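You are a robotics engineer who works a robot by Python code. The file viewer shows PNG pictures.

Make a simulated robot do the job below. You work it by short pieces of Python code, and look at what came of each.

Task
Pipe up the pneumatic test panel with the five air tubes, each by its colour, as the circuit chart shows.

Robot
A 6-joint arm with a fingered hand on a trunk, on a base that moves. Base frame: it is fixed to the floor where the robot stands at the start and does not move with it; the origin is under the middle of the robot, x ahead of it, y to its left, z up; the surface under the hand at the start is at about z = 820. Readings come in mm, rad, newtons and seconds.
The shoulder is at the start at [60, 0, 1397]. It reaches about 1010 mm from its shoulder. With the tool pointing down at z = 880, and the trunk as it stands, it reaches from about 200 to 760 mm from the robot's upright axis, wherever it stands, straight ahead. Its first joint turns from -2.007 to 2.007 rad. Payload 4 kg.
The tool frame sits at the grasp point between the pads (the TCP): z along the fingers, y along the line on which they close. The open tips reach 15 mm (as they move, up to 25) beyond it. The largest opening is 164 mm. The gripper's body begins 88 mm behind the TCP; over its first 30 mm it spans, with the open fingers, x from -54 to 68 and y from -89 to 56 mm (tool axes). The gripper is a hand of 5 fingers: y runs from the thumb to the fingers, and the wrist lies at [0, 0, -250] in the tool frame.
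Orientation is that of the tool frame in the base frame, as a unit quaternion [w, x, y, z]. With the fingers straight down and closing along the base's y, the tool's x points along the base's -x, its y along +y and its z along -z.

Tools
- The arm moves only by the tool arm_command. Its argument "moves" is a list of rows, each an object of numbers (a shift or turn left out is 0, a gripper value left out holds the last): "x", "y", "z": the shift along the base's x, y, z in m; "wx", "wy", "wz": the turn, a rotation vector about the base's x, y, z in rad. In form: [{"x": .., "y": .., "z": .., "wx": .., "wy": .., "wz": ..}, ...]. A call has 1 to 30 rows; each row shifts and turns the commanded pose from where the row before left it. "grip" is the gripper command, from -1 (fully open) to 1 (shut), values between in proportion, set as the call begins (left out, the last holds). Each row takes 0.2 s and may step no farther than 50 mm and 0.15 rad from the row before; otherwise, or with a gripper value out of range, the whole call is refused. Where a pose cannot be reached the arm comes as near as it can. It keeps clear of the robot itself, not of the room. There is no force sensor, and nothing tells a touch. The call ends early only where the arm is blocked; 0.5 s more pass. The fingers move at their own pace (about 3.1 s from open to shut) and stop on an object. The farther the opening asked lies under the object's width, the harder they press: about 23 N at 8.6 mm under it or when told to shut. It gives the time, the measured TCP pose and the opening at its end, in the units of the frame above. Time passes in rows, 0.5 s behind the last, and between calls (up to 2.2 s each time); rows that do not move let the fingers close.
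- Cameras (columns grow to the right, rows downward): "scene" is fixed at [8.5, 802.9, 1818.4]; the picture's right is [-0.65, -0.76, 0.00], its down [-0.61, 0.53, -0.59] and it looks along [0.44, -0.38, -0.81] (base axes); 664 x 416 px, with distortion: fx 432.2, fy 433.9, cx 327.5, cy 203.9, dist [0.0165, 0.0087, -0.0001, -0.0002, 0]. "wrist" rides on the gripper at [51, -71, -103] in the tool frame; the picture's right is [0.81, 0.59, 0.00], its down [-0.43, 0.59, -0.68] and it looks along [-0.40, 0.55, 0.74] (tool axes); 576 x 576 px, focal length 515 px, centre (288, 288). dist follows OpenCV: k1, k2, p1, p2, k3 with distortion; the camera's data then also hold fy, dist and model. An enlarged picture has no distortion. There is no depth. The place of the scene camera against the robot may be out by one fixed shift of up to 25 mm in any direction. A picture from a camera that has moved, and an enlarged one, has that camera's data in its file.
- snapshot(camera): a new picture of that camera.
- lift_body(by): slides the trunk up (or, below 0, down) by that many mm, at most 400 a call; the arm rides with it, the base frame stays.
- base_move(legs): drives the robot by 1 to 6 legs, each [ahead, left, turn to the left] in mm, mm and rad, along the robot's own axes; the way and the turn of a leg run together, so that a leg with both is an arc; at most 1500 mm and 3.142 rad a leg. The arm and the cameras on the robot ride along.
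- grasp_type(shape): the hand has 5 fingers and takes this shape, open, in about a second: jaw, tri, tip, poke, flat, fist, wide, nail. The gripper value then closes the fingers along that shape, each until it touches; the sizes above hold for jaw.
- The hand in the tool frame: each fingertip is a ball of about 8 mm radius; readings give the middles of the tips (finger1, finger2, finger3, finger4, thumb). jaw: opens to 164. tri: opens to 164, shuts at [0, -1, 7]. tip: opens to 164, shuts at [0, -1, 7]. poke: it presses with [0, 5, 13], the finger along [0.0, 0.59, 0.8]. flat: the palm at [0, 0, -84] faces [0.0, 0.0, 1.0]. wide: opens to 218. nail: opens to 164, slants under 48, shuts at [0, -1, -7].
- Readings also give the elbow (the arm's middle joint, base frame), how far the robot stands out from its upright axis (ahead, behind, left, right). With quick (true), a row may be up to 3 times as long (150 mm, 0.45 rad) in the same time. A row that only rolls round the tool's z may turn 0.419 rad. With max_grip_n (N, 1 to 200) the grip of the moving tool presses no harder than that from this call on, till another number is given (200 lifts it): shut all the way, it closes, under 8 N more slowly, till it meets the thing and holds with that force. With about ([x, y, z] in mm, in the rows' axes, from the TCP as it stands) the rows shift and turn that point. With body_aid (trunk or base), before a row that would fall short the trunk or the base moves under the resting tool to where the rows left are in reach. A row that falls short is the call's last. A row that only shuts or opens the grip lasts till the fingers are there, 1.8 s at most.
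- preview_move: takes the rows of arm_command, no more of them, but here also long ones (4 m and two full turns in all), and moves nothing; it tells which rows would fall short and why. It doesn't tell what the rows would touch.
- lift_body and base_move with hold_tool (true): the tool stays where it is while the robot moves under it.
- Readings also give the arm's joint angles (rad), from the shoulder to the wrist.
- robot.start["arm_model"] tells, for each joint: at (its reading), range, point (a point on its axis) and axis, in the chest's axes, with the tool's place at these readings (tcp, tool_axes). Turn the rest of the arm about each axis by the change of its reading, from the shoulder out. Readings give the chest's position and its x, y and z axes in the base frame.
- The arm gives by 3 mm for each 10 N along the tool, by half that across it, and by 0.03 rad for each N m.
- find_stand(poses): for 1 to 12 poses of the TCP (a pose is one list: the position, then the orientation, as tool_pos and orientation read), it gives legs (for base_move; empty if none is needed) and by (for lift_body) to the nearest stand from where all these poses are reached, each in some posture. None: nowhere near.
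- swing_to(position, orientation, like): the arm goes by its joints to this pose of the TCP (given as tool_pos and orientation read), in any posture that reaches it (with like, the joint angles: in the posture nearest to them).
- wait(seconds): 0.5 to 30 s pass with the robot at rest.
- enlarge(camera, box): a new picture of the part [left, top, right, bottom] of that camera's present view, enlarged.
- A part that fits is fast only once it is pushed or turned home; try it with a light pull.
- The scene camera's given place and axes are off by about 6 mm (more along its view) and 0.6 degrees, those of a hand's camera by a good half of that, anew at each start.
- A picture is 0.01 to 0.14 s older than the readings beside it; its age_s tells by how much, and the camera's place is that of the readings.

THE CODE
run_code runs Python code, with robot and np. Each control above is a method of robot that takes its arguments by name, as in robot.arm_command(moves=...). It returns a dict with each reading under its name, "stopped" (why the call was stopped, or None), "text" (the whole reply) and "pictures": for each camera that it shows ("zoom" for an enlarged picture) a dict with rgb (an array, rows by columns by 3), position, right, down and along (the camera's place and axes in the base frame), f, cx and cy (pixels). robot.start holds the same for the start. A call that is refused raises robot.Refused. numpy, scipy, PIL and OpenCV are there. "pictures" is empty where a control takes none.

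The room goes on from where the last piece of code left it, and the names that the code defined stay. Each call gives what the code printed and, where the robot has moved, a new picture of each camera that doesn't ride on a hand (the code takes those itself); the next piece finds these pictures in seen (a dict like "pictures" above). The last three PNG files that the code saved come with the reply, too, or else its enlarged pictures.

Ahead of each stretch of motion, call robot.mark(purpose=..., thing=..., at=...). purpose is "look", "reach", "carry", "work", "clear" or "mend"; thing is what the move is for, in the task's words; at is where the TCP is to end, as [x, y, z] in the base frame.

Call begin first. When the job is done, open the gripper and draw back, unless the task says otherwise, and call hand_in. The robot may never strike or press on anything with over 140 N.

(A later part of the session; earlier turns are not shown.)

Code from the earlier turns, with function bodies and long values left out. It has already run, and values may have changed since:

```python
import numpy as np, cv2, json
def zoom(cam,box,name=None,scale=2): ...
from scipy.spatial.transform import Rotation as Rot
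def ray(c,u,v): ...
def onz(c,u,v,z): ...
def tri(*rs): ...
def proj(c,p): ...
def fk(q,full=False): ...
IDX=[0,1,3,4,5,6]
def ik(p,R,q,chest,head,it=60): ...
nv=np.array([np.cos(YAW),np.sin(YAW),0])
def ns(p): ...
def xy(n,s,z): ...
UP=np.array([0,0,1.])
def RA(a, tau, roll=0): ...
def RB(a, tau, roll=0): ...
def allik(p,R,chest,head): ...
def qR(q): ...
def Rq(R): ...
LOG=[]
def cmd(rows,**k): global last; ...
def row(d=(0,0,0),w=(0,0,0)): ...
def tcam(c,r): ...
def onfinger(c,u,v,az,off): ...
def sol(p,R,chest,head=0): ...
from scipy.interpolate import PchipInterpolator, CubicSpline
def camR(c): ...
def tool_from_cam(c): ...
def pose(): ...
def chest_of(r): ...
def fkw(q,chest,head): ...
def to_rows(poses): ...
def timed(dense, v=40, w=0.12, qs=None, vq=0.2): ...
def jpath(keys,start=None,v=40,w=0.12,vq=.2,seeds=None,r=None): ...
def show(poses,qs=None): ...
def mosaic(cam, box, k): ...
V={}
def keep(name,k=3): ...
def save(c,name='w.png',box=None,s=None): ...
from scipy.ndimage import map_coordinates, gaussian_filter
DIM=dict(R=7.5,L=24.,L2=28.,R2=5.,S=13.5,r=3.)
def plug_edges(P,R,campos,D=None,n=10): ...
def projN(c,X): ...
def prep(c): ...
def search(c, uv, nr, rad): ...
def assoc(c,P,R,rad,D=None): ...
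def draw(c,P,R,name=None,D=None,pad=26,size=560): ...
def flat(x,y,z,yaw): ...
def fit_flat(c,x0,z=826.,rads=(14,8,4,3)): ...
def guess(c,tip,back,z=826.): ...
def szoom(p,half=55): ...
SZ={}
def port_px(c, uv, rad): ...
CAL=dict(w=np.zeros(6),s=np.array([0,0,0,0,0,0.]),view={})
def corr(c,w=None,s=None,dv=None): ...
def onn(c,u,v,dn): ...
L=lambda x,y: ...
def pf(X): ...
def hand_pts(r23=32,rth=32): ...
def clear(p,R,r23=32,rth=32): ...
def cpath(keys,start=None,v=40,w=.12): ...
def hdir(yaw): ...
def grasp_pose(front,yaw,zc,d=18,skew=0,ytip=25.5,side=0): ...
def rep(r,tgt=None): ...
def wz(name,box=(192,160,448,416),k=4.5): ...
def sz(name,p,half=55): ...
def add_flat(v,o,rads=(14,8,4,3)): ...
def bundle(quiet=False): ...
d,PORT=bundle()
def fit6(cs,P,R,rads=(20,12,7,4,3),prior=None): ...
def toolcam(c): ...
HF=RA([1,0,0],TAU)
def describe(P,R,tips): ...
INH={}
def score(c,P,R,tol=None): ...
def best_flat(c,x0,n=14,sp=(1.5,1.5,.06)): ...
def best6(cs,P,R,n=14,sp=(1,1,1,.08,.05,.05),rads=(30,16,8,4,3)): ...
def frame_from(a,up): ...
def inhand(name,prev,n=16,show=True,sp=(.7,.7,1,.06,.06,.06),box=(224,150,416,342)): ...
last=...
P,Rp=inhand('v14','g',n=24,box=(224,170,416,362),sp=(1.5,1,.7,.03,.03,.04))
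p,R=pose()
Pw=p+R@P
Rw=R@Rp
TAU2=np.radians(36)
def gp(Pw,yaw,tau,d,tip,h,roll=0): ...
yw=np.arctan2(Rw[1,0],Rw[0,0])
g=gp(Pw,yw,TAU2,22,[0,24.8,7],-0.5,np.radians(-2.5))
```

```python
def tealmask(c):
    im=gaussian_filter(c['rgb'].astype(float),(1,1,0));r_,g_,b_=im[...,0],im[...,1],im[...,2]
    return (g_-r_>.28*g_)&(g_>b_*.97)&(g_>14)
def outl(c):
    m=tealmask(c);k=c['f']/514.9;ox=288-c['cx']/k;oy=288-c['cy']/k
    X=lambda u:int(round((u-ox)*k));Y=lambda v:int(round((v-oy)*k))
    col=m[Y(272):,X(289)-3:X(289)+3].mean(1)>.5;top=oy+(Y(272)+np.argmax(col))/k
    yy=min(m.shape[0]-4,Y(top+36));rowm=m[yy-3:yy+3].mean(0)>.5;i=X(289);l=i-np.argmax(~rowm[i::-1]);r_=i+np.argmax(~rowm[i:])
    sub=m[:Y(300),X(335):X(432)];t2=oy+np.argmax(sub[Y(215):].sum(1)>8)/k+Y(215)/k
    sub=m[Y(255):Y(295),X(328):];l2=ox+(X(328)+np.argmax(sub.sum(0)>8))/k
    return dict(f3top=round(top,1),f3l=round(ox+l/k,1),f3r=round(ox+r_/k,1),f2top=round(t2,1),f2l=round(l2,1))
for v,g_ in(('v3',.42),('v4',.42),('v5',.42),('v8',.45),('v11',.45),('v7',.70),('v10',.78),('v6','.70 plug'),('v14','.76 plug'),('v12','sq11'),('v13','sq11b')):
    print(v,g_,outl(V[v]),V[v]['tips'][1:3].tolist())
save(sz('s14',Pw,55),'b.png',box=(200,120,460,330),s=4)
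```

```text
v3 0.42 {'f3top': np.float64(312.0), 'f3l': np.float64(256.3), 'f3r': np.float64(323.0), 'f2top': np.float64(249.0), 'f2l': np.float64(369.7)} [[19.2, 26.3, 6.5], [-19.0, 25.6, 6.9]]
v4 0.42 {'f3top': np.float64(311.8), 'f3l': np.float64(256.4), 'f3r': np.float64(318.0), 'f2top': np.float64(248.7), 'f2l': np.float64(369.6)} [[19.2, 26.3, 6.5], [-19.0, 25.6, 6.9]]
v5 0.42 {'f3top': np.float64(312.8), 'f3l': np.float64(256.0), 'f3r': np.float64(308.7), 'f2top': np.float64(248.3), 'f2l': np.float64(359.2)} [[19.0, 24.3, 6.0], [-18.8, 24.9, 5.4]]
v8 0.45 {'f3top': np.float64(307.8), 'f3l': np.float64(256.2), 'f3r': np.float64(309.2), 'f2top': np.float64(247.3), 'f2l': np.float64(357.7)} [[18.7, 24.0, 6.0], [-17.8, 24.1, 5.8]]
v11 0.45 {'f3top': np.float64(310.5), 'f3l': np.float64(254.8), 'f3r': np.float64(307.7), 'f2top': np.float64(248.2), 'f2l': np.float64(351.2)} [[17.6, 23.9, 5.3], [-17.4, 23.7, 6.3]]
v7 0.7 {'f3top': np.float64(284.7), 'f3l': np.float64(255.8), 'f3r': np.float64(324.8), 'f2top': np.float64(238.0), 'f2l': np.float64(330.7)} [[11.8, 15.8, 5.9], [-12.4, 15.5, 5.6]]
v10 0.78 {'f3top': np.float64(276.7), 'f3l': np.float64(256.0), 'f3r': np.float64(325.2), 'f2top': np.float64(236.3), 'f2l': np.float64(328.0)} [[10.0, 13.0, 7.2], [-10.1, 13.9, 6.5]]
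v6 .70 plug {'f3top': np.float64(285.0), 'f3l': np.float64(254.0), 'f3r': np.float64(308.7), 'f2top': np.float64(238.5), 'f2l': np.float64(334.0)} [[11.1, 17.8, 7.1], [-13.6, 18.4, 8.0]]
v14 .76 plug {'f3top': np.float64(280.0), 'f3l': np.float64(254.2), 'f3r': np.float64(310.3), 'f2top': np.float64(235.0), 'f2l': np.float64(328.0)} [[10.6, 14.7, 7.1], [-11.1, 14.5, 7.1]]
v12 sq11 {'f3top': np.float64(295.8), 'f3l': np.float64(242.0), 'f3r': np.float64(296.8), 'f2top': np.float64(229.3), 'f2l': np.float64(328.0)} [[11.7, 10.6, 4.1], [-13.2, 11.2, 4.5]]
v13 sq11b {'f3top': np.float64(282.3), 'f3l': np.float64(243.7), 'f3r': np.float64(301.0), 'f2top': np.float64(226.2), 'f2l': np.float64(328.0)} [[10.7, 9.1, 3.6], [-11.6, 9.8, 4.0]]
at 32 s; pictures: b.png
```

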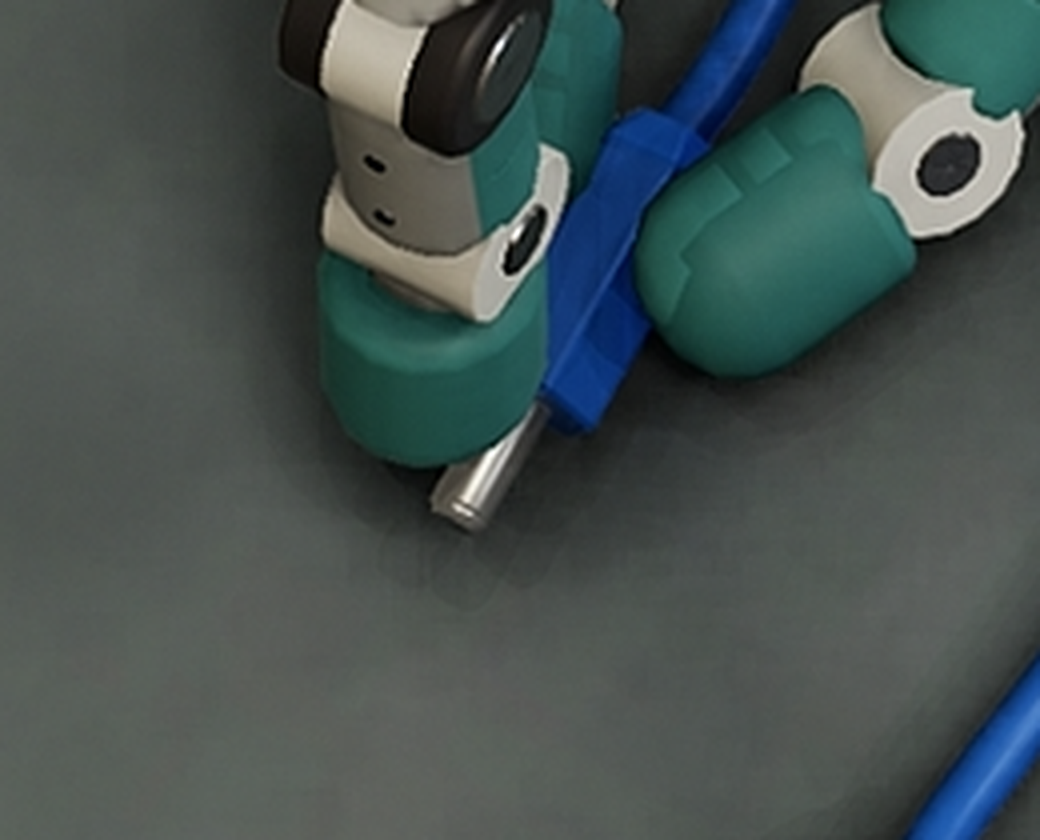

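```python
p0,R0=pose();a=hdir(yw)
robot.mark(purpose='mend',thing='blue air tube',at=(p0+a*2.5).tolist())
r=cmd([row(a*1.2),row(a*1.3),row()],grip=0.45);p,R=rep(r)
INH['g']=(HF.T@[10.3,0.4,-20.7],HF.T);inhand('v15','g',n=8,box=(240,190,432,382),sp=(1.5,1.5,.5,.03,.03,.04),show=False)
for v in('v8','v11','v15'): print(v,outl(V[v]))
def overlay(a_,b_):
    g1=cv2.cvtColor(V[a_]['rgb'],cv2.COLOR_RGB2GRAY).astype(float);g2=cv2.cvtColor(V[b_]['rgb'],cv2.COLOR_RGB2GRAY).astype(float)
    return np.clip(np.dstack([g1,g2,g2])*1.8,0,255).astype(np.uint8)
save(overlay('v8','v15'),'a.png');save(sz('s15',Pw,55),'b.png',box=(200,120,460,330),s=4)
```

```text
t 33.0 stop None tcp [624.87 515.33 851.1 ] cam-tcp [624.42 514.69 851.73] w 49.7 q [-0.935, 1.0, 0.0, 1.183, 1.075, 0.799, 1.367]
 tips [15.2, 26.7, 4.5] [-14.6, 24.8, 3.3] [0.0, -31.6, 6.4]
score 49.0 res 0.15 92 [0.03 0.12 0.26 0.   0.01 0.  ]
front(level frame) [  7.25  -1.93 -19.57] tip [ 20.74  -2.14 -19.57] yaw,pitch(down+),roll [-0.9   0.03 -4.63]
   finger 1 in plug frame [-21.95 -13.33  -4.13]
   finger 2 in plug frame [-22.    16.2    0.47]
   finger 4 in plug frame [18.94 -0.87 38.37]
v8 {'f3top': np.float64(307.8), 'f3l': np.float64(256.2), 'f3r': np.float64(309.2), 'f2top': np.float64(247.3), 'f2l': np.float64(357.7)}
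v11 {'f3top': np.float64(310.5), 'f3l': np.float64(254.8), 'f3r': np.float64(307.7), 'f2top': np.float64(248.2), 'f2l': np.float64(351.2)}
v15 {'f3top': np.float64(312.3), 'f3l': np.float64(266.5), 'f3r': np.float64(319.3), 'f2top': np.float64(261.3), 'f2l': np.float64(360.8)}
at 33 s; pictures: scene, a.png, b.png
```

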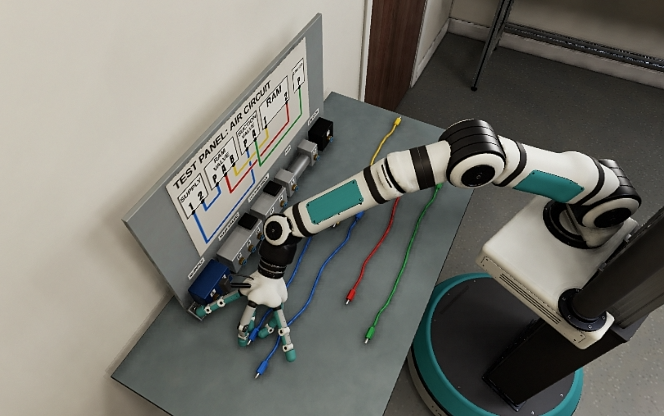

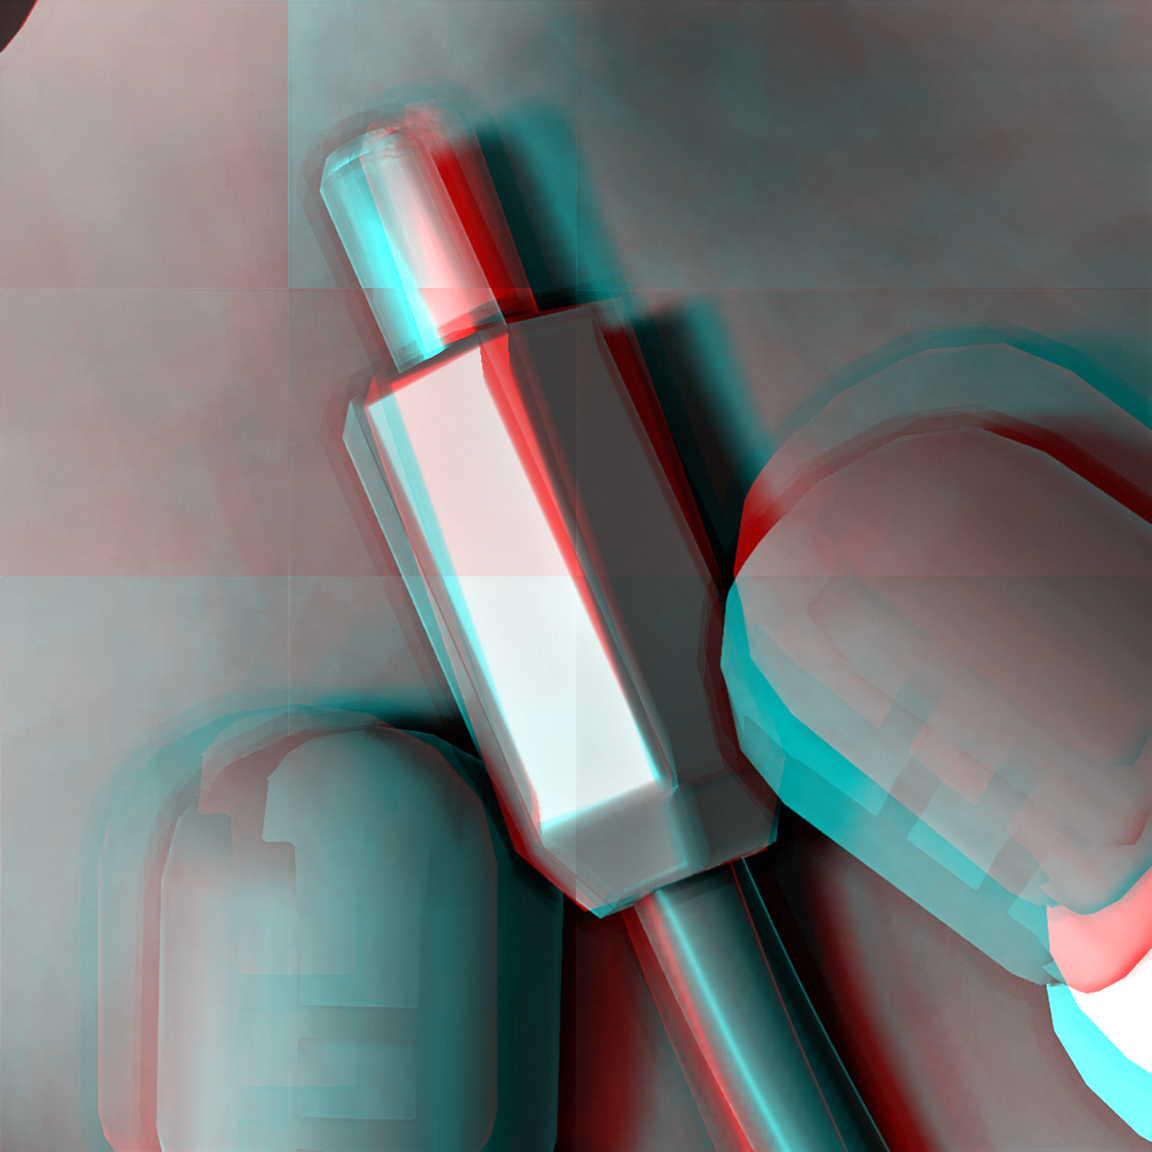

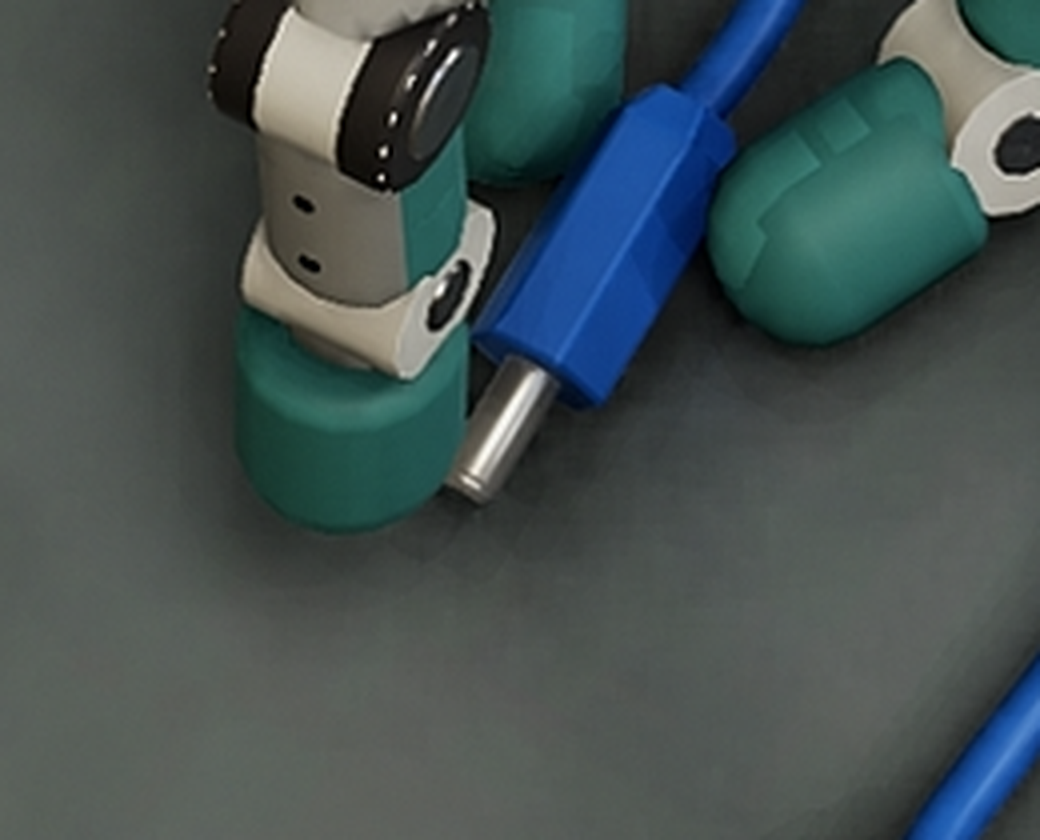

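```python
def quick_look(name,box=(256,200,384,328)):
    z=robot.enlarge(camera='wrist',box=list(box))['pictures']['zoom'];z['cam']='wrist';z['tips']=np.array(last['fingertips']);V[name]=z;return z
def sfit(name,P,R,**k):
    c=corr(SZ[name]);return best6([c],P,R,**k)
r=cmd([row(),row(),row()],grip=0.80,max_grip_n=9);print(r['t'],r['tool_pos'],r['grip_width'],r['fingertips'])
quick_look('v16',(248,196,392,340));sz('s16',Pw,55)
r=robot.wait(seconds=0.8);last=r;print(r['t'],r['tool_pos'],r['grip_width'],r['fingertips'])
quick_look('v17',(248,196,392,340));sz('s17',Pw,55)
save(np.hstack([V['v16']['rgb'],V['v17']['rgb']]),'a.png',s=1.3)
save(np.hstack([SZ[k]['rgb'][120:330,200:460] for k in('s16','s17')]),'b.png',s=3)
```

```text
35.3 [387.8, 710.3, 844.6] 20.2 [[90.6, -28.7, 5.1], [12.3, 11.6, 3.5], [-11.3, 9.7, 3.3], [-89.8, -29.3, 5.2], [-0.4, -5.5, 2.9]]
36.1 [387.8, 710.3, 844.6] 20.2 [[89.0, -29.2, 5.0], [12.3, 11.6, 3.5], [-11.3, 9.7, 3.3], [-88.2, -28.2, 5.4], [-0.4, -5.5, 2.9]]
at 36 s; pictures: scene, a.png, b.png
```

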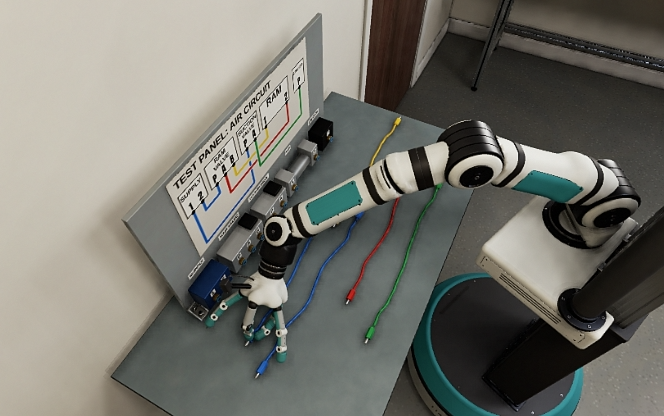

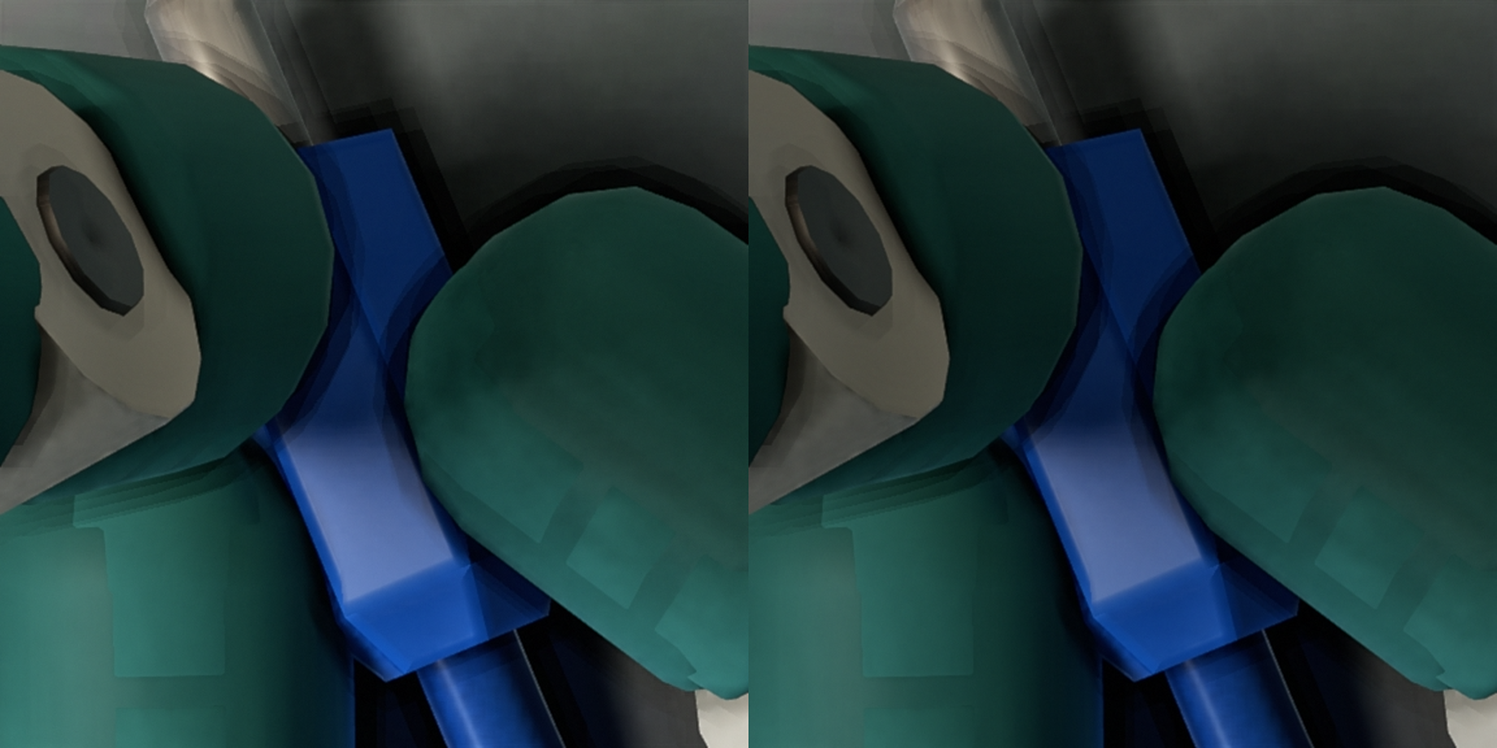

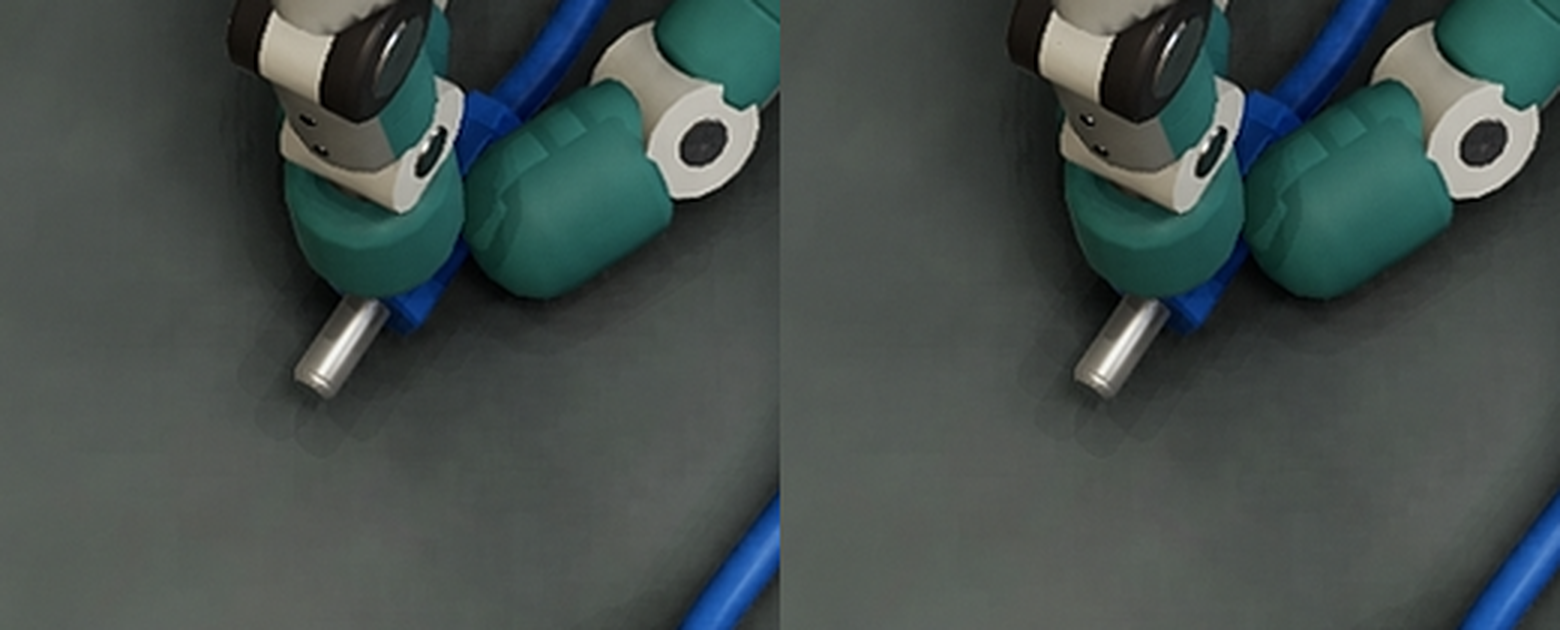

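```python
c=wz('v17',(224,160,416,352),6);p,R=pose();res=[]
for dz in(0,2,4,6,8):
    o=best6([toolcam(c)],HF.T@[13,.4-.34*dz*0,-19+dz],HF.T@Rot.from_euler('y',-.06).as_matrix(),n=10,sp=(1.2,1.2,.7,.03,.06,.03));res.append(o);print(round(o[0],1),round(o[3],2),HF@o[1],Rot.from_matrix(HF@o[2]).as_euler('ZYX',degrees=True))
o=max(res,key=lambda o:o[0]);describe(o[1],o[2],c['tips']);INH['v17']=o[1:3];print(ns(p),ns(p+R@o[1]))
cs=corr(SZ['s17']);o2=best6([corr(c),cs],p+R@o[1],R@o[2],n=16);print('stereo',o2[0],o2[3],ns(o2[1]),Rot.from_matrix(o2[2]).as_euler('ZYX',degrees=True))
save(np.hstack([draw(toolcam(c),*INH['v17'],size=760),draw(cs,p+R@o[1],R@o[2],size=760)]),'a.png',s=1)
```

```text
24.8 0.39 [ 13.69   0.16 -20.4 ] [ 0.96  1.48 -3.68]
24.0 0.34 [ 13.22  -1.82 -14.09] [-4.38 -9.58  0.03]
28.7 0.29 [ 13.05  -1.27 -15.6 ] [-3.17 -3.51  3.59]
17.1 0.26 [10.4   1.63 -9.22] [-1.62  1.79 -5.78]
17.6 0.53 [ 9.64 -3.28 -9.01] [ 6.47  7.51 -7.71]
front(level frame) [ 13.05  -1.27 -15.6 ] tip [ 26.51  -2.01 -14.77] yaw,pitch(down+),roll [-3.17 -3.51  3.59]
   finger 1 in plug frame [-17.44 -11.65   6.55]
   finger 2 in plug frame [-17.51  12.03   6.6 ]
   finger 4 in plug frame [-6.17  2.4  17.94]
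[625.24 513.   846.66] [626.18 526.07 831.06]
stereo 44.51682774876839 0.32171123534069224 [626.25 526.05 831.35] [110.05  -3.8    4.87]
at 36 s; pictures: a.png
```

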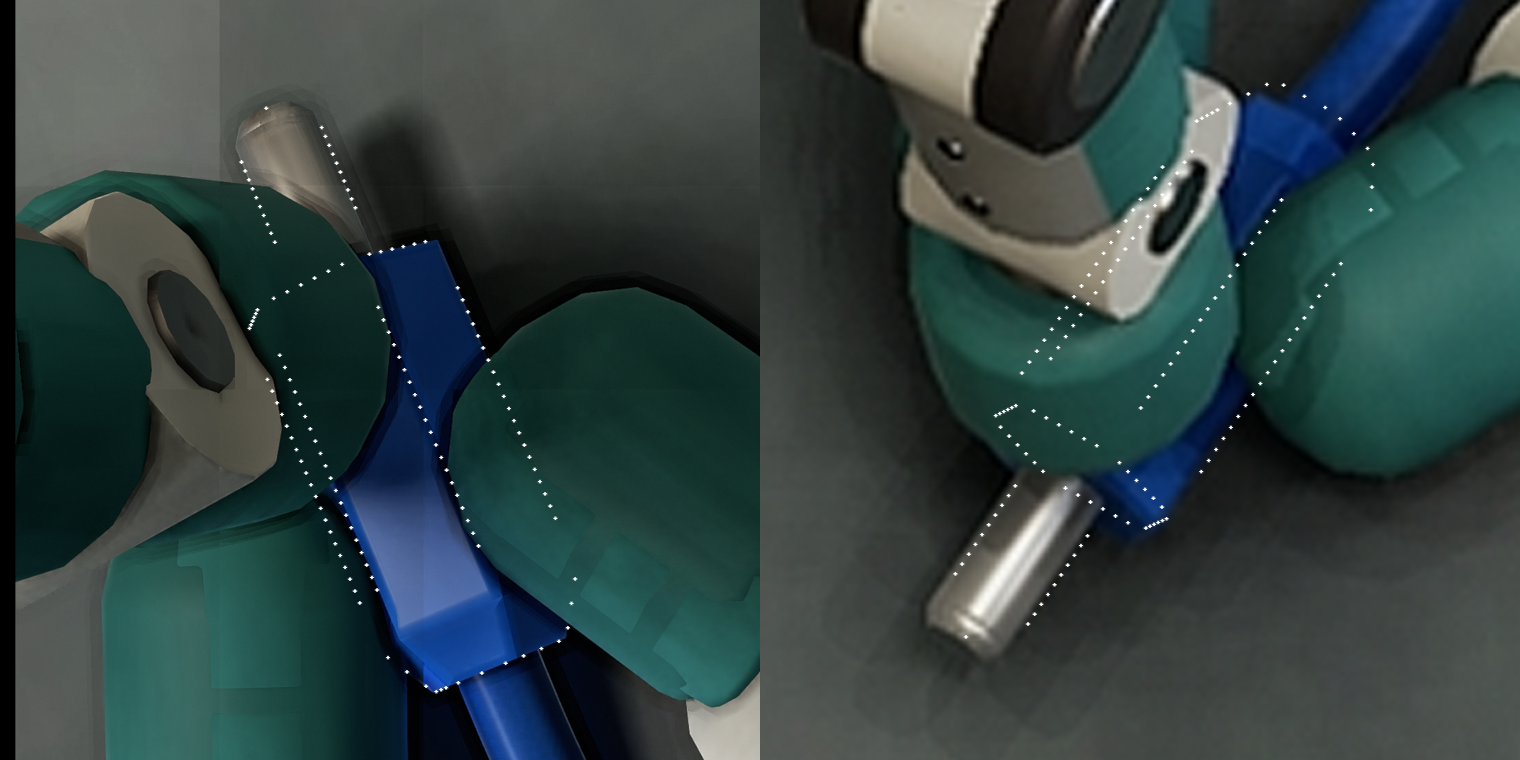

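```python
robot.mark(purpose='carry',thing='blue air tube',at=(p+[0,0,12]).tolist())
r=cmd([row((0,0,2)),row((0,0,4)),row((0,0,4)),row((0,0,2))]);print(r['t'],r['tool_pos'],r['grip_width'],r['fingertips'])
quick_look('v18',(248,196,392,340));sz('s18',Pw,55)
save(np.hstack([V['v16']['rgb'],V['v18']['rgb']]),'a.png',s=1.3)
save(np.hstack([SZ[k]['rgb'][90:330,200:460] for k in('s17','s18')]),'b.png',s=3)
```

```text
37.2 [389.2, 710.8, 858.7] 20.1 [[89.0, -29.2, 5.0], [12.3, 11.6, 3.5], [-11.3, 9.7, 3.3], [-88.2, -28.2, 5.4], [-0.4, -5.5, 2.9]]
at 37 s; pictures: scene, a.png, b.png
```

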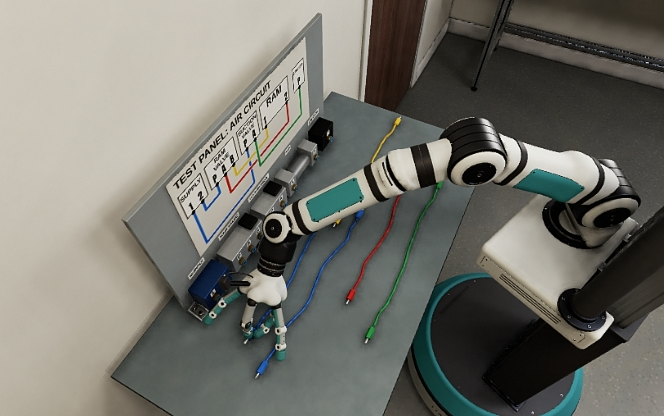

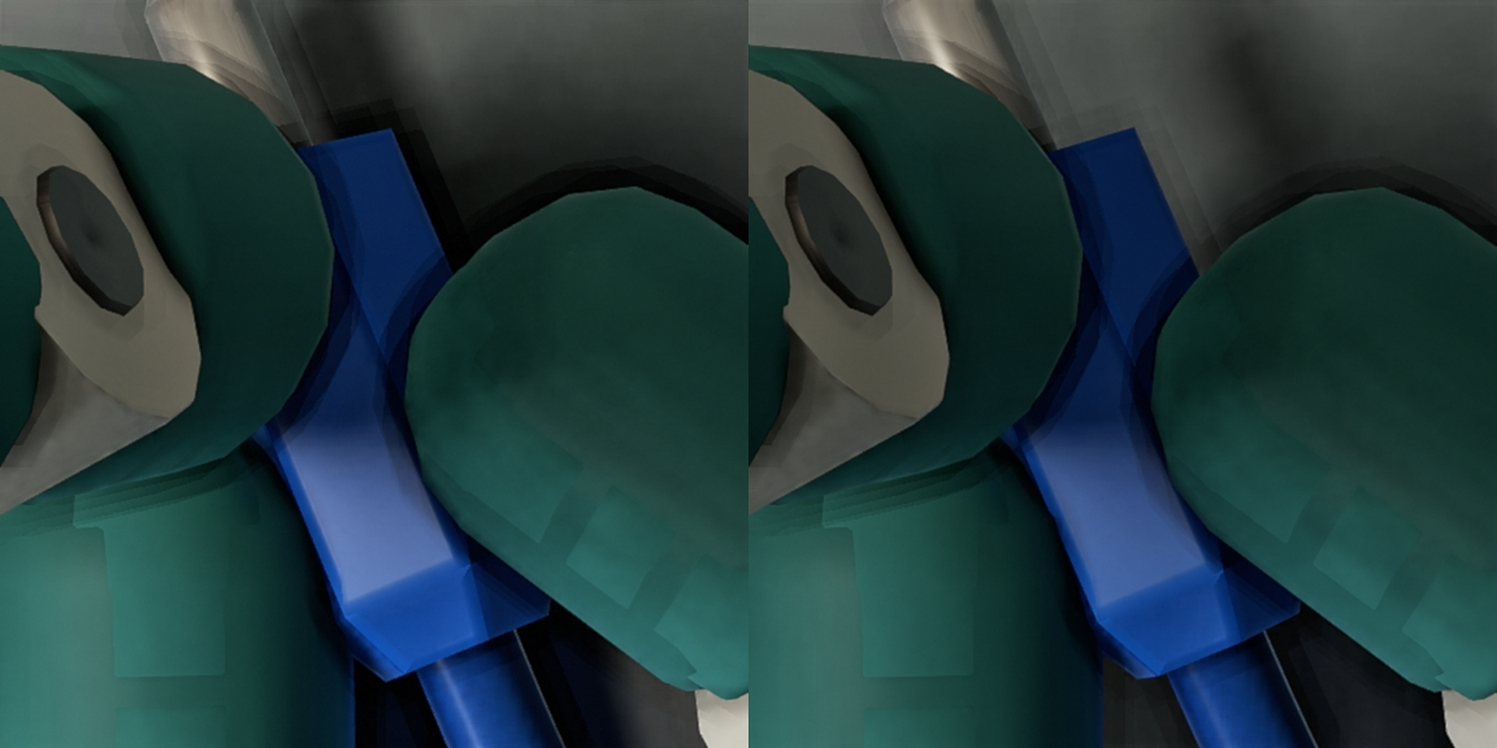

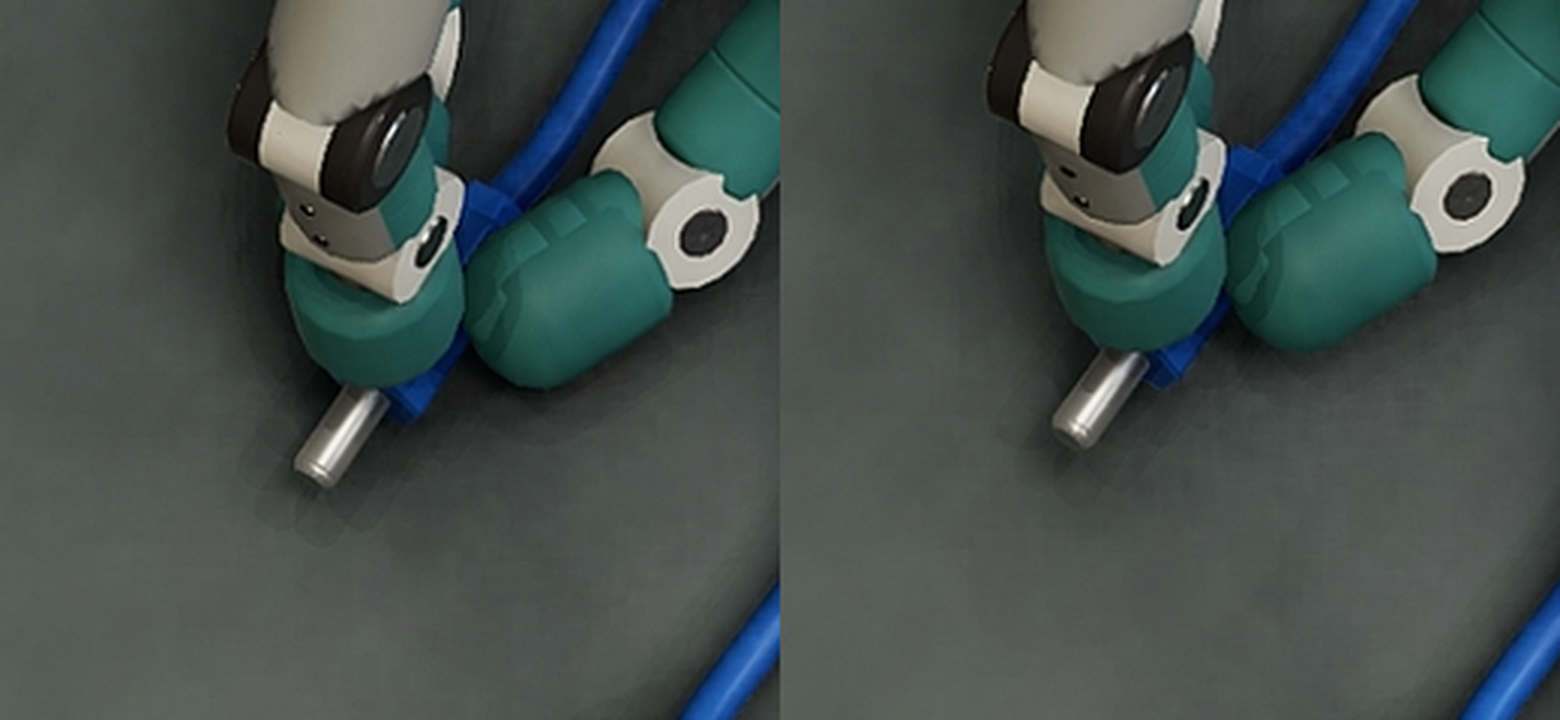

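```python
def hand_pts(r23=32,rth=32,idle=None):
    out={};idle=idle or IDLE[0]
    for nm,az,r_ in(('f2',54,r23),('f3',126,r23),('th',-90,rth),('f1',-18,None),('f4',198,None)):
        e=np.array([np.cos(np.radians(az)),np.sin(np.radians(az)),0])
        if r_ is None: J=[(47,-92),(119,-11)] if idle=='wide' else [(47,-92),(77,-47),(90,-15),(93.5,5)]
        else: J=[(47,-92),(np.interp(r_,[8,32,90],[48,62,74]),-41),(np.interp(r_,[8,32,90],[25,44.5,86]),-11),(r_,7 if r_>20 else 3)]
        J=[e*a+UP*b for a,b in J];out[nm]=np.vstack([np.linspace(a,b,14) for a,b in zip(J[:-1],J[1:])])
    return out
IDLE=['held']
an=hdir(CAL['yaw']);asv=np.cross(UP,an)
def ins_pose(k,gap,inh,roll=0,pitch=0,dy=0,dz=0):
    # tool pose that puts the stem's tip gap mm before port k; roll is the hand's roll (right side up +)
    Ph,Rh=inh;ah=Rh[:,0];F=frame_from(ah,HF.T@UP)
    Rw=Rot.from_rotvec(asv*pitch).as_matrix()@Rot.from_rotvec(-an*roll).as_matrix()@frame_from(an,UP);R=Rw@F.T
    return PORT[k]-an*gap+asv*dy+UP*dz-R@(Ph+ah*DIM['S']),R
inh=(INH['v17'][0],INH['v17'][1]@Rot.from_euler('y',-.03).as_matrix())
for ro in(0,8,12,15):
    g=ins_pose('S1',-13.5,inh,np.radians(ro));print(ro,clear(*g,17,6))
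g=ins_pose('S1',16,inh,np.radians(12));chest,head=chest_of(last);qg=sol(*g,chest);print(qg,last['joint angles'])
p0,R0=pose();k1=(p0+UP*30-nv*2,R0)
poses,qs=jpath([k1,g],seeds=[None,qg],v=20,w=.11,vq=.16)
for P_,q in zip(poses,qs): print(pf(P_[0]+P_[1]@inh[0])[0].round(0),Rot.from_matrix(P_[1]@inh[1]).as_euler('ZYX',degrees=True).round(0),q[IDX],clear(*P_,17,6))
rows=to_rows(poses);print(robot.preview_move(moves=rows)['text'])
```

```text
0 (np.float64(-9.5), 'f1', 'box1')
8 (np.float64(-0.9), 'f1', 'box1')
12 (np.float64(0.5), 'th', 'S1')
15 (np.float64(0.5), 'th', 'S1')
[-1.25  1.07  0.    0.92  2.32 -0.92  1.18] [-0.934, 0.988, 0.0, 1.189, 1.07, 0.806, 1.377]
[-99.  40. -32.] [110.  -5.   3.] [-0.94  1.    1.17  1.06  0.81  1.39] (np.float64(21.9), 'f1', 'S1')
[-100.   40.  -26.] [110.  -5.   4.] [-0.94  0.99  1.17  1.05  0.82  1.41] (np.float64(23.4), 'f1', 'box0')
[-101.   40.  -12.] [110.  -5.   4.] [-0.94  0.97  1.18  1.03  0.83  1.43] (np.float64(23.9), 'f1', 'box0')
[-95.  48.   2.] [109.  -6.   3.] [-0.95  0.95  1.18  1.05  0.8   1.44] (np.float64(24.8), 'f1', 'box0')
[-81.  61.  10.] [105.  -8.   1.] [-0.96  0.95  1.17  1.09  0.73  1.44] (np.float64(27.8), 'f1', 'box0')
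[-67.  72.  19.] [102. -10.  -0.] [-0.97  0.95  1.16  1.15  0.66  1.43] (np.float64(32.3), 'f1', 'box9')
[-51.  83.  28.] [ 98. -12.  -2.] [-0.99  0.96  1.15  1.2   0.58  1.43] (np.float64(20.3), 'f1', 'box9')
[-35.  92.  38.] [ 94. -14.  -3.] [-1.    0.96  1.14  1.26  0.5   1.42] (np.float64(8.7), 'f1', 'box9')
[-18.  98.  47.] [ 89. -16.  -4.] [-1.02  0.96  1.13  1.33  0.4   1.41] (np.float64(-3.1), 'f1', 'box9')
[ -1. 102.  57.] [ 83. -18.  -4.] [-1.04  0.97  1.11  1.4   0.3   1.4 ] (np.float64(-9.5), 'f1', 'box9')
[ 15. 102.  65.] [ 77. -19.  -5.] [-1.06  0.97  1.1   1.48  0.19  1.38] (np.float64(-9.5), 'f1', 'box9')
[29. 99. 70.] [ 71. -20.  -4.] [-1.08  0.98  1.08  1.56  0.09  1.37] (np.float64(-9.5), 'f1', 'box9')
[39. 94. 73.] [ 65. -21.  -4.] [-1.1   0.99  1.07  1.64 -0.02  1.35] (np.float64(-9.5), 'f1', 'box9')
[47. 85. 72.] [ 59. -20.  -4.] [-1.11  1.    1.05  1.72 -0.13  1.34] (np.float64(-9.5), 'f1', 'box9')
[50. 74. 69.] [ 53. -19.  -3.] [-1.13  1.    1.03  1.8  -0.24  1.32] (np.float64(-9.5), 'f1', 'box9')
[49. 63. 63.] [ 47. -18.  -3.] [-1.15  1.01  1.02  1.89 -0.35  1.3 ] (np.float64(-9.5), 'f1', 'box9')
[43. 50. 54.] [ 41. -15.  -3.] [-1.17  1.02  1.    1.97 -0.46  1.28] (np.float64(-9.5), 'f1', 'box9')
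[33. 37. 43.] [ 36. -12.  -4.] [-1.19  1.03  0.98  2.05 -0.57  1.26] (np.float64(-9.5), 'f1', 'box9')
[20. 25. 31.] [31. -9. -5.] [-1.21  1.04  0.96  2.13 -0.67  1.24] (np.float64(2.8), 'f2', 'box0')
[ 5. 16. 20.] [27. -6. -6.] [-1.22  1.05  0.95  2.2  -0.76  1.22] (np.float64(7.2), 'th', 'box0')
[-11.   7.  10.] [24. -3. -7.] [-1.24  1.06  0.93  2.26 -0.84  1.2 ] (np.float64(14.0), 'f1', 'box0')
[-23.   2.   3.] [22. -1. -8.] [-1.25  1.06  0.93  2.3  -0.89  1.19] (np.float64(16.4), 'f1', 'box1')
[-30.  -0.   0.] [21.  0. -8.] [-1.25  1.07  0.92  2.32 -0.92  1.18] (np.float64(19.7), 'f1', 'box1')
every row is in reach
fingertips at the last pose, as now bent (base frame): [[508.0, 644.0, 924.0], [451.0, 694.0, 883.0], [442.0, 716.0, 879.0], [436.0, 803.0, 887.0], [456.0, 713.0, 893.0]]
at 37 s; pictures: scene
```

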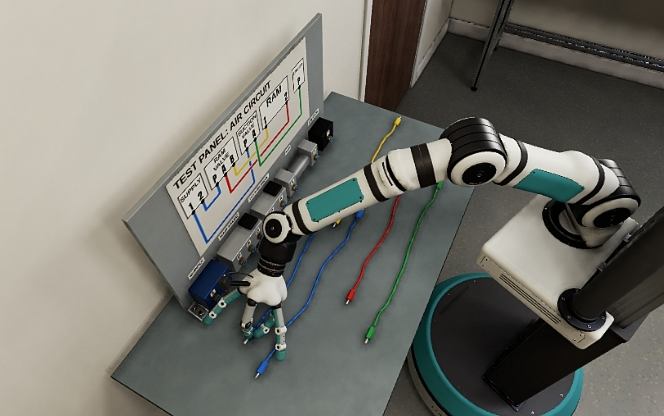

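```python
def hpath(keys,ref,start=None,v=30,w=.12,vq=.2,seeds=None,r=None,free=()):
    # reference point (tool frame) follows a spline through the keys; wrist joints are blended. free: keys that only give a position
    r=r or last;chest,head=chest_of(r);start=start or pose();Rc=Rot.from_euler('z',head).as_matrix()
    q,e=ik(*start,r['joint angles'],chest,head);Qs={0:q};ks=[start]+list(keys);pts=[start[0]+start[1]@ref]
    for i,k in enumerate(keys):
        if isinstance(k,tuple):
            sd=Qs[max(Qs)] if seeds is None or seeds[i] is None else seeds[i]
            q,e=ik(*k,sd,chest,head);assert e<2e-3,(i,q,e);Qs[i+1]=q;pts.append(k[0]+k[1]@ref)
        else: pts.append(np.array(k,float))
    d=np.array([np.linalg.norm(b-a)/v for a,b in zip(pts[:-1],pts[1:])])+1e-3;ix=sorted(Qs)
    for a,b in zip(ix[:-1],ix[1:]):
        need=max(np.abs(Qs[b]-Qs[a]).max()/vq,np.linalg.norm(Rot.from_matrix(ks[b][1]@ks[a][1].T).as_rotvec())/w);d[a:b]*=max(1,need/d[a:b].sum())
    u=np.r_[0,np.cumsum(d)];u/=u[-1];fp=PchipInterpolator(u,pts);fq=PchipInterpolator(u[ix],[Qs[i] for i in ix])
    def F(t):
        q=fq(t).copy();tg=Rc.T@(fp(t)-chest)
        for _ in range(30):
            pp,RR,P_,A_=fk(q,True);x=pp+RR@ref;e=tg-x
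            if np.linalg.norm(e)<.01: break
            J=np.array([np.cross(A_[i],x-P_[i]) for i in(0,1,3)]).T;dq=np.linalg.solve(J,e);q[[0,1,3]]+=dq*min(1,.2/np.abs(dq).max())
        assert np.linalg.norm(e)<.5,('no ik',t)
        return q
    qs=np.array([F(t) for t in np.linspace(0,1,120)]);t=timed([fkw(q,chest,head) for q in qs],v,w,qs,vq)
    qs=np.array([F(x) for x in t]);poses=[fkw(q,chest,head) for q in qs];poses[0]=start;poses[-1]=keys[-1]
    return poses,qs
def report(poses,qs,inh=None,r23=17,rth=6,step=1):
    for i,(P_,q) in enumerate(zip(poses,qs)):
        if i%step and i!=len(poses)-1: continue
        ref=inh[0] if inh else np.array([0,24,7.]);Rr=P_[1]@(inh[1] if inh else HF.T)
        print(i,pf(P_[0]+P_[1]@ref)[0].round(0),(Rot.from_matrix(Rr).as_euler('ZYX',degrees=True)-[np.degrees(CAL['yaw']),0,0]).round(0),q[IDX],*clear(*P_,r23,rth))
def pw(dn,ds,dz): return PORT['S1']+an*dn+asv*ds+UP*dz
k1=(p0+UP*22-nv*1,R0);g0=ins_pose('S1',16,inh,np.radians(12))
poses,qs=hpath([k1,pw(-72,18,4),g0],inh[0],seeds=[None,None,qg],v=20,w=.11,vq=.16);report(poses,qs,inh)
rows=to_rows(poses);print(robot.preview_move(moves=rows)['text'])
```

```text
0 [-99.  40. -32.] [89. -5.  3.] [-0.94  1.    1.17  1.06  0.81  1.39] 21.9 f1 S1
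1 [-99.  40. -25.] [89. -5.  4.] [-0.94  0.99  1.17  1.05  0.82  1.41] 22.7 f1 box0
2 [-100.   40.  -11.] [89. -5.  4.] [-0.94  0.97  1.18  1.03  0.83  1.43] 23.2 f1 box0
3 [-92.  32.   0.] [84. -6.  3.] [-0.93  0.91  1.25  1.08  0.75  1.43] 11.9 f1 box0
4 [-83.  25.   3.] [78. -7.  2.] [-0.94  0.87  1.33  1.15  0.65  1.42] 0.1 f1 box0
5 [-76.  20.   4.] [72. -7.  2.] [-0.95  0.83  1.4   1.23  0.54  1.41] -3.8 f1 box0
6 [-70.  17.   4.] [66. -7.  1.] [-0.97  0.8   1.45  1.31  0.43  1.4 ] -3.5 f1 box0
7 [-65.  15.   4.] [60. -7. -0.] [-1.    0.78  1.49  1.39  0.31  1.39] -1.7 f1 box0
8 [-61.  13.   4.] [54. -7. -2.] [-1.03  0.77  1.52  1.48  0.18  1.37] 0.2 f1 box0
9 [-56.  11.   4.] [48. -7. -3.] [-1.07  0.76  1.53  1.57  0.06  1.36] 2.1 f1 box0
10 [-52.   9.   4.] [42. -7. -5.] [-1.11  0.77  1.52  1.66 -0.06  1.34] 4.2 f1 box0
11 [-49.   8.   3.] [36. -7. -6.] [-1.14  0.78  1.49  1.76 -0.19  1.32] 6.3 f1 box0
12 [-45.   6.   3.] [30. -6. -7.] [-1.17  0.81  1.44  1.85 -0.31  1.3 ] 8.6 f1 box0
13 [-42.   5.   2.] [24. -6. -8.] [-1.2   0.84  1.37  1.94 -0.44  1.28] 10.9 f1 box0
14 [-38.   4.   2.] [18. -5. -9.] [-1.22  0.89  1.29  2.04 -0.56  1.25] 13.2 f1 box0
15 [-35.   2.   1.] [12. -4. -9.] [-1.24  0.94  1.19  2.13 -0.68  1.23] 15.9 f1 box0
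16 [-32.   1.   1.] [ 6. -2. -9.] [-1.25  1.    1.07  2.22 -0.8   1.21] 18.8 f1 box1
17 [-30.   0.   0.] [ 2. -1. -9.] [-1.25  1.04  0.97  2.29 -0.88  1.19] 19.3 f1 box1
18 [-30.  -0.   0.] [ 0.  0. -8.] [-1.25  1.07  0.92  2.32 -0.92  1.18] 19.7 f1 box1
would fall short: row 10 (row 10: the arm can't take that pose from this posture; short by 2.0 mm and 0.07 rad; another posture of the arm reaches the last pose; with body_aid the robot looks for a place from which the rows are in reach)
fingertips at the last pose, as now bent (base frame): [[508.0, 644.0, 924.0], [451.0, 694.0, 883.0], [442.0, 716.0, 879.0], [436.0, 803.0, 887.0], [455.0, 713.0, 893.0]]
at 37 s; pictures: scene
```

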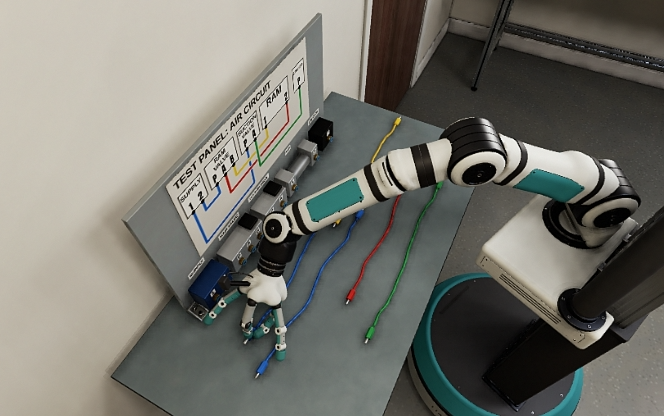

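```python
def hpath(keys,ref,start=None,v=30,w=.12,vq=.2,seeds=None,r=None):
    r=r or last;chest,head=chest_of(r);start=start or pose();Rc=Rot.from_euler('z',head).as_matrix()
    q,e=ik(*start,r['joint angles'],chest,head);Qs={0:q};ks=[start]+list(keys);pts=[start[0]+start[1]@ref]
    for i,k in enumerate(keys):
        if isinstance(k,tuple):
            sd=Qs[max(Qs)] if seeds is None or seeds[i] is None else seeds[i]
            q,e=ik(*k,sd,chest,head);assert e<2e-3,(i,q,e);Qs[i+1]=q;pts.append(k[0]+k[1]@ref)
        else: pts.append(np.array(k,float))
    d=np.array([np.linalg.norm(b-a)/v for a,b in zip(pts[:-1],pts[1:])])+1e-3;ix=sorted(Qs)
    for a,b in zip(ix[:-1],ix[1:]):
        need=max(np.abs(Qs[b]-Qs[a]).max()/vq,np.linalg.norm(Rot.from_matrix(ks[b][1]@ks[a][1].T).as_rotvec())/w);d[a:b]*=max(1,need/d[a:b].sum())
    u=np.r_[0,np.cumsum(d)];u/=u[-1];fp=PchipInterpolator(u,pts);fq=PchipInterpolator(u[ix],[Qs[i] for i in ix])
    def F(t):
        q=fq(t).copy();tg=Rc.T@(fp(t)-chest)
        for _ in range(30):
            pp,RR,P_,A_=fk(q,True);x=pp+RR@ref;e=tg-x
            if np.linalg.norm(e)<.01: break
            J=np.array([np.cross(A_[i],x-P_[i]) for i in(0,1,3)]).T;dq=np.linalg.solve(J,e);q[[0,1,3]]+=dq*min(1,.2/np.abs(dq).max())
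        assert np.linalg.norm(e)<.5,('no ik',t)
        return q
    T=np.linspace(0,1,160);qd=np.array([F(t) for t in T]);dense=[fkw(q,chest,head) for q in qd];t=timed(dense,v,w,qd,vq)
    cr=np.nonzero(np.diff(np.sign(qd[:,5])))[0]
    if len(cr)==1:
        i=cr[0];tc=np.interp(0,*( (qd[i:i+2,5],T[i:i+2]) if qd[i,5]<0 else (-qd[i:i+2,5],T[i:i+2])))
        h=.002
        while tc-h>0 and tc+h<1:
            A,B=fkw(F(tc-h),chest,head),fkw(F(tc+h),chest,head)
            if np.linalg.norm(Rot.from_matrix(B[1]@A[1].T).as_rotvec())>.135 or np.linalg.norm(B[0]-A[0])>45: break
            h+=.002
        if tc-h>0 and tc+h<1:
            n=len(t)-1;idx=lambda x:np.interp(x,t,np.arange(n+1));ia,ib=idx(tc-h),idx(tc+h)
            t=np.interp(np.r_[np.linspace(0,ia,int(np.ceil(ia))+1),np.linspace(ib,n,int(np.ceil(n-ib))+1)],np.arange(n+1),t)
    qs=np.array([F(x) for x in t]);poses=[fkw(q,chest,head) for q in qs];poses[0]=start;poses[-1]=keys[-1]
    return poses,qs
def bump(poses,qs,eps,head=0):
    out=[]
    for i,((p,R),q) in enumerate(zip(poses,qs)):
        pp,RR,P_,A_=fk(q,True);ax=Rot.from_euler('z',head).apply(np.cross(A_[5],A_[4]));wgt=np.exp(-(q[5]/.3)**2)*(0<i<len(poses)-1)
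        out.append((p,Rot.from_rotvec(ax*eps*wgt).as_matrix()@R))
    return out
def tune(poses,qs,E=np.arange(-.05,.051,.01)):
    head=chest_of(last)[1];ok=[]
    for e in E:
        t=robot.preview_move(moves=to_rows(bump(poses,qs,e,head)))['text'];ok.append(t.startswith('every row'))
    print('ok eps',[round(float(e),3) for e,o in zip(E,ok) if o])
    if not any(ok): print(t);return None
    return bump(poses,qs,float(np.median(E[np.array(ok)])),head)
poses,qs=hpath([k1,pw(-84,18,16),g0],inh[0],seeds=[None,None,qg],v=20,w=.11,vq=.16);report(poses,qs,inh)
pz=tune(poses,qs)
```

```text
0 [-99.  40. -32.] [89. -5.  3.] [-0.94  1.    1.17  1.06  0.81  1.39] 21.9 f1 S1
1 [-99.  40. -26.] [89. -5.  4.] [-0.94  0.99  1.17  1.05  0.82  1.4 ] 22.7 f1 box0
2 [-100.   40.  -13.] [89. -5.  4.] [-0.94  0.97  1.17  1.03  0.82  1.43] 23.1 f1 box0
3 [-98.  36.   3.] [87. -6.  3.] [-0.93  0.92  1.22  1.05  0.8   1.43] 21.5 f1 box0
4 [-93.  26.  12.] [82. -6.  3.] [-0.93  0.86  1.31  1.1   0.72  1.42] 12.9 f1 box0
5 [-87.  20.  16.] [76. -7.  2.] [-0.94  0.82  1.39  1.17  0.62  1.42] 11.2 f1 box0
6 [-82.  17.  16.] [71. -7.  1.] [-0.96  0.79  1.45  1.24  0.52  1.41] 10.3 f1 box0
7 [-77.  15.  16.] [65. -7.  1.] [-0.98  0.76  1.49  1.32  0.41  1.4 ] 10.5 f1 box0
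8 [-72.  13.  16.] [60. -8. -1.] [-1.01  0.74  1.53  1.4   0.3   1.39] 11.4 f1 box0
9 [-68.  12.  15.] [54. -8. -2.] [-1.04  0.73  1.55  1.48  0.19  1.37] 12.6 f1 box0
10 [-64.  10.  15.] [49. -7. -3.] [-1.07  0.73  1.55  1.56  0.08  1.36] 13.9 f1 box0
11 [-58.   8.  13.] [42. -7. -5.] [-1.12  0.74  1.54  1.68 -0.08  1.33] 15.6 f1 box0
12 [-54.   7.  12.] [37. -7. -6.] [-1.15  0.76  1.51  1.76 -0.19  1.32] 16.6 f1 box0
13 [-50.   6.  11.] [31. -7. -7.] [-1.17  0.78  1.47  1.84 -0.3   1.3 ] 17.5 f1 box0
14 [-46.   5.  10.] [26. -6. -8.] [-1.2   0.81  1.41  1.92 -0.4   1.28] 18.2 f1 box0
15 [-43.   4.   8.] [21. -5. -9.] [-1.22  0.85  1.34  2.   -0.51  1.26] 18.7 f1 box0
16 [-39.   3.   6.] [15. -4. -9.] [-1.24  0.9   1.26  2.08 -0.62  1.24] 19.2 f1 box0
17 [-36.   2.   4.] [10. -3. -9.] [-1.25  0.95  1.16  2.16 -0.72  1.22] 20.0 f1 box0
18 [-33.   1.   2.] [ 5. -2. -9.] [-1.25  1.    1.05  2.24 -0.82  1.2 ] 20.5 f1 box1
19 [-31.   0.   1.] [ 2. -1. -9.] [-1.25  1.04  0.97  2.29 -0.88  1.19] 19.9 f1 box1
20 [-30.  -0.   0.] [ 0.  0. -8.] [-1.25  1.07  0.92  2.32 -0.92  1.18] 19.7 f1 box1
ok eps [0.01]
at 37 s; pictures: scene
```

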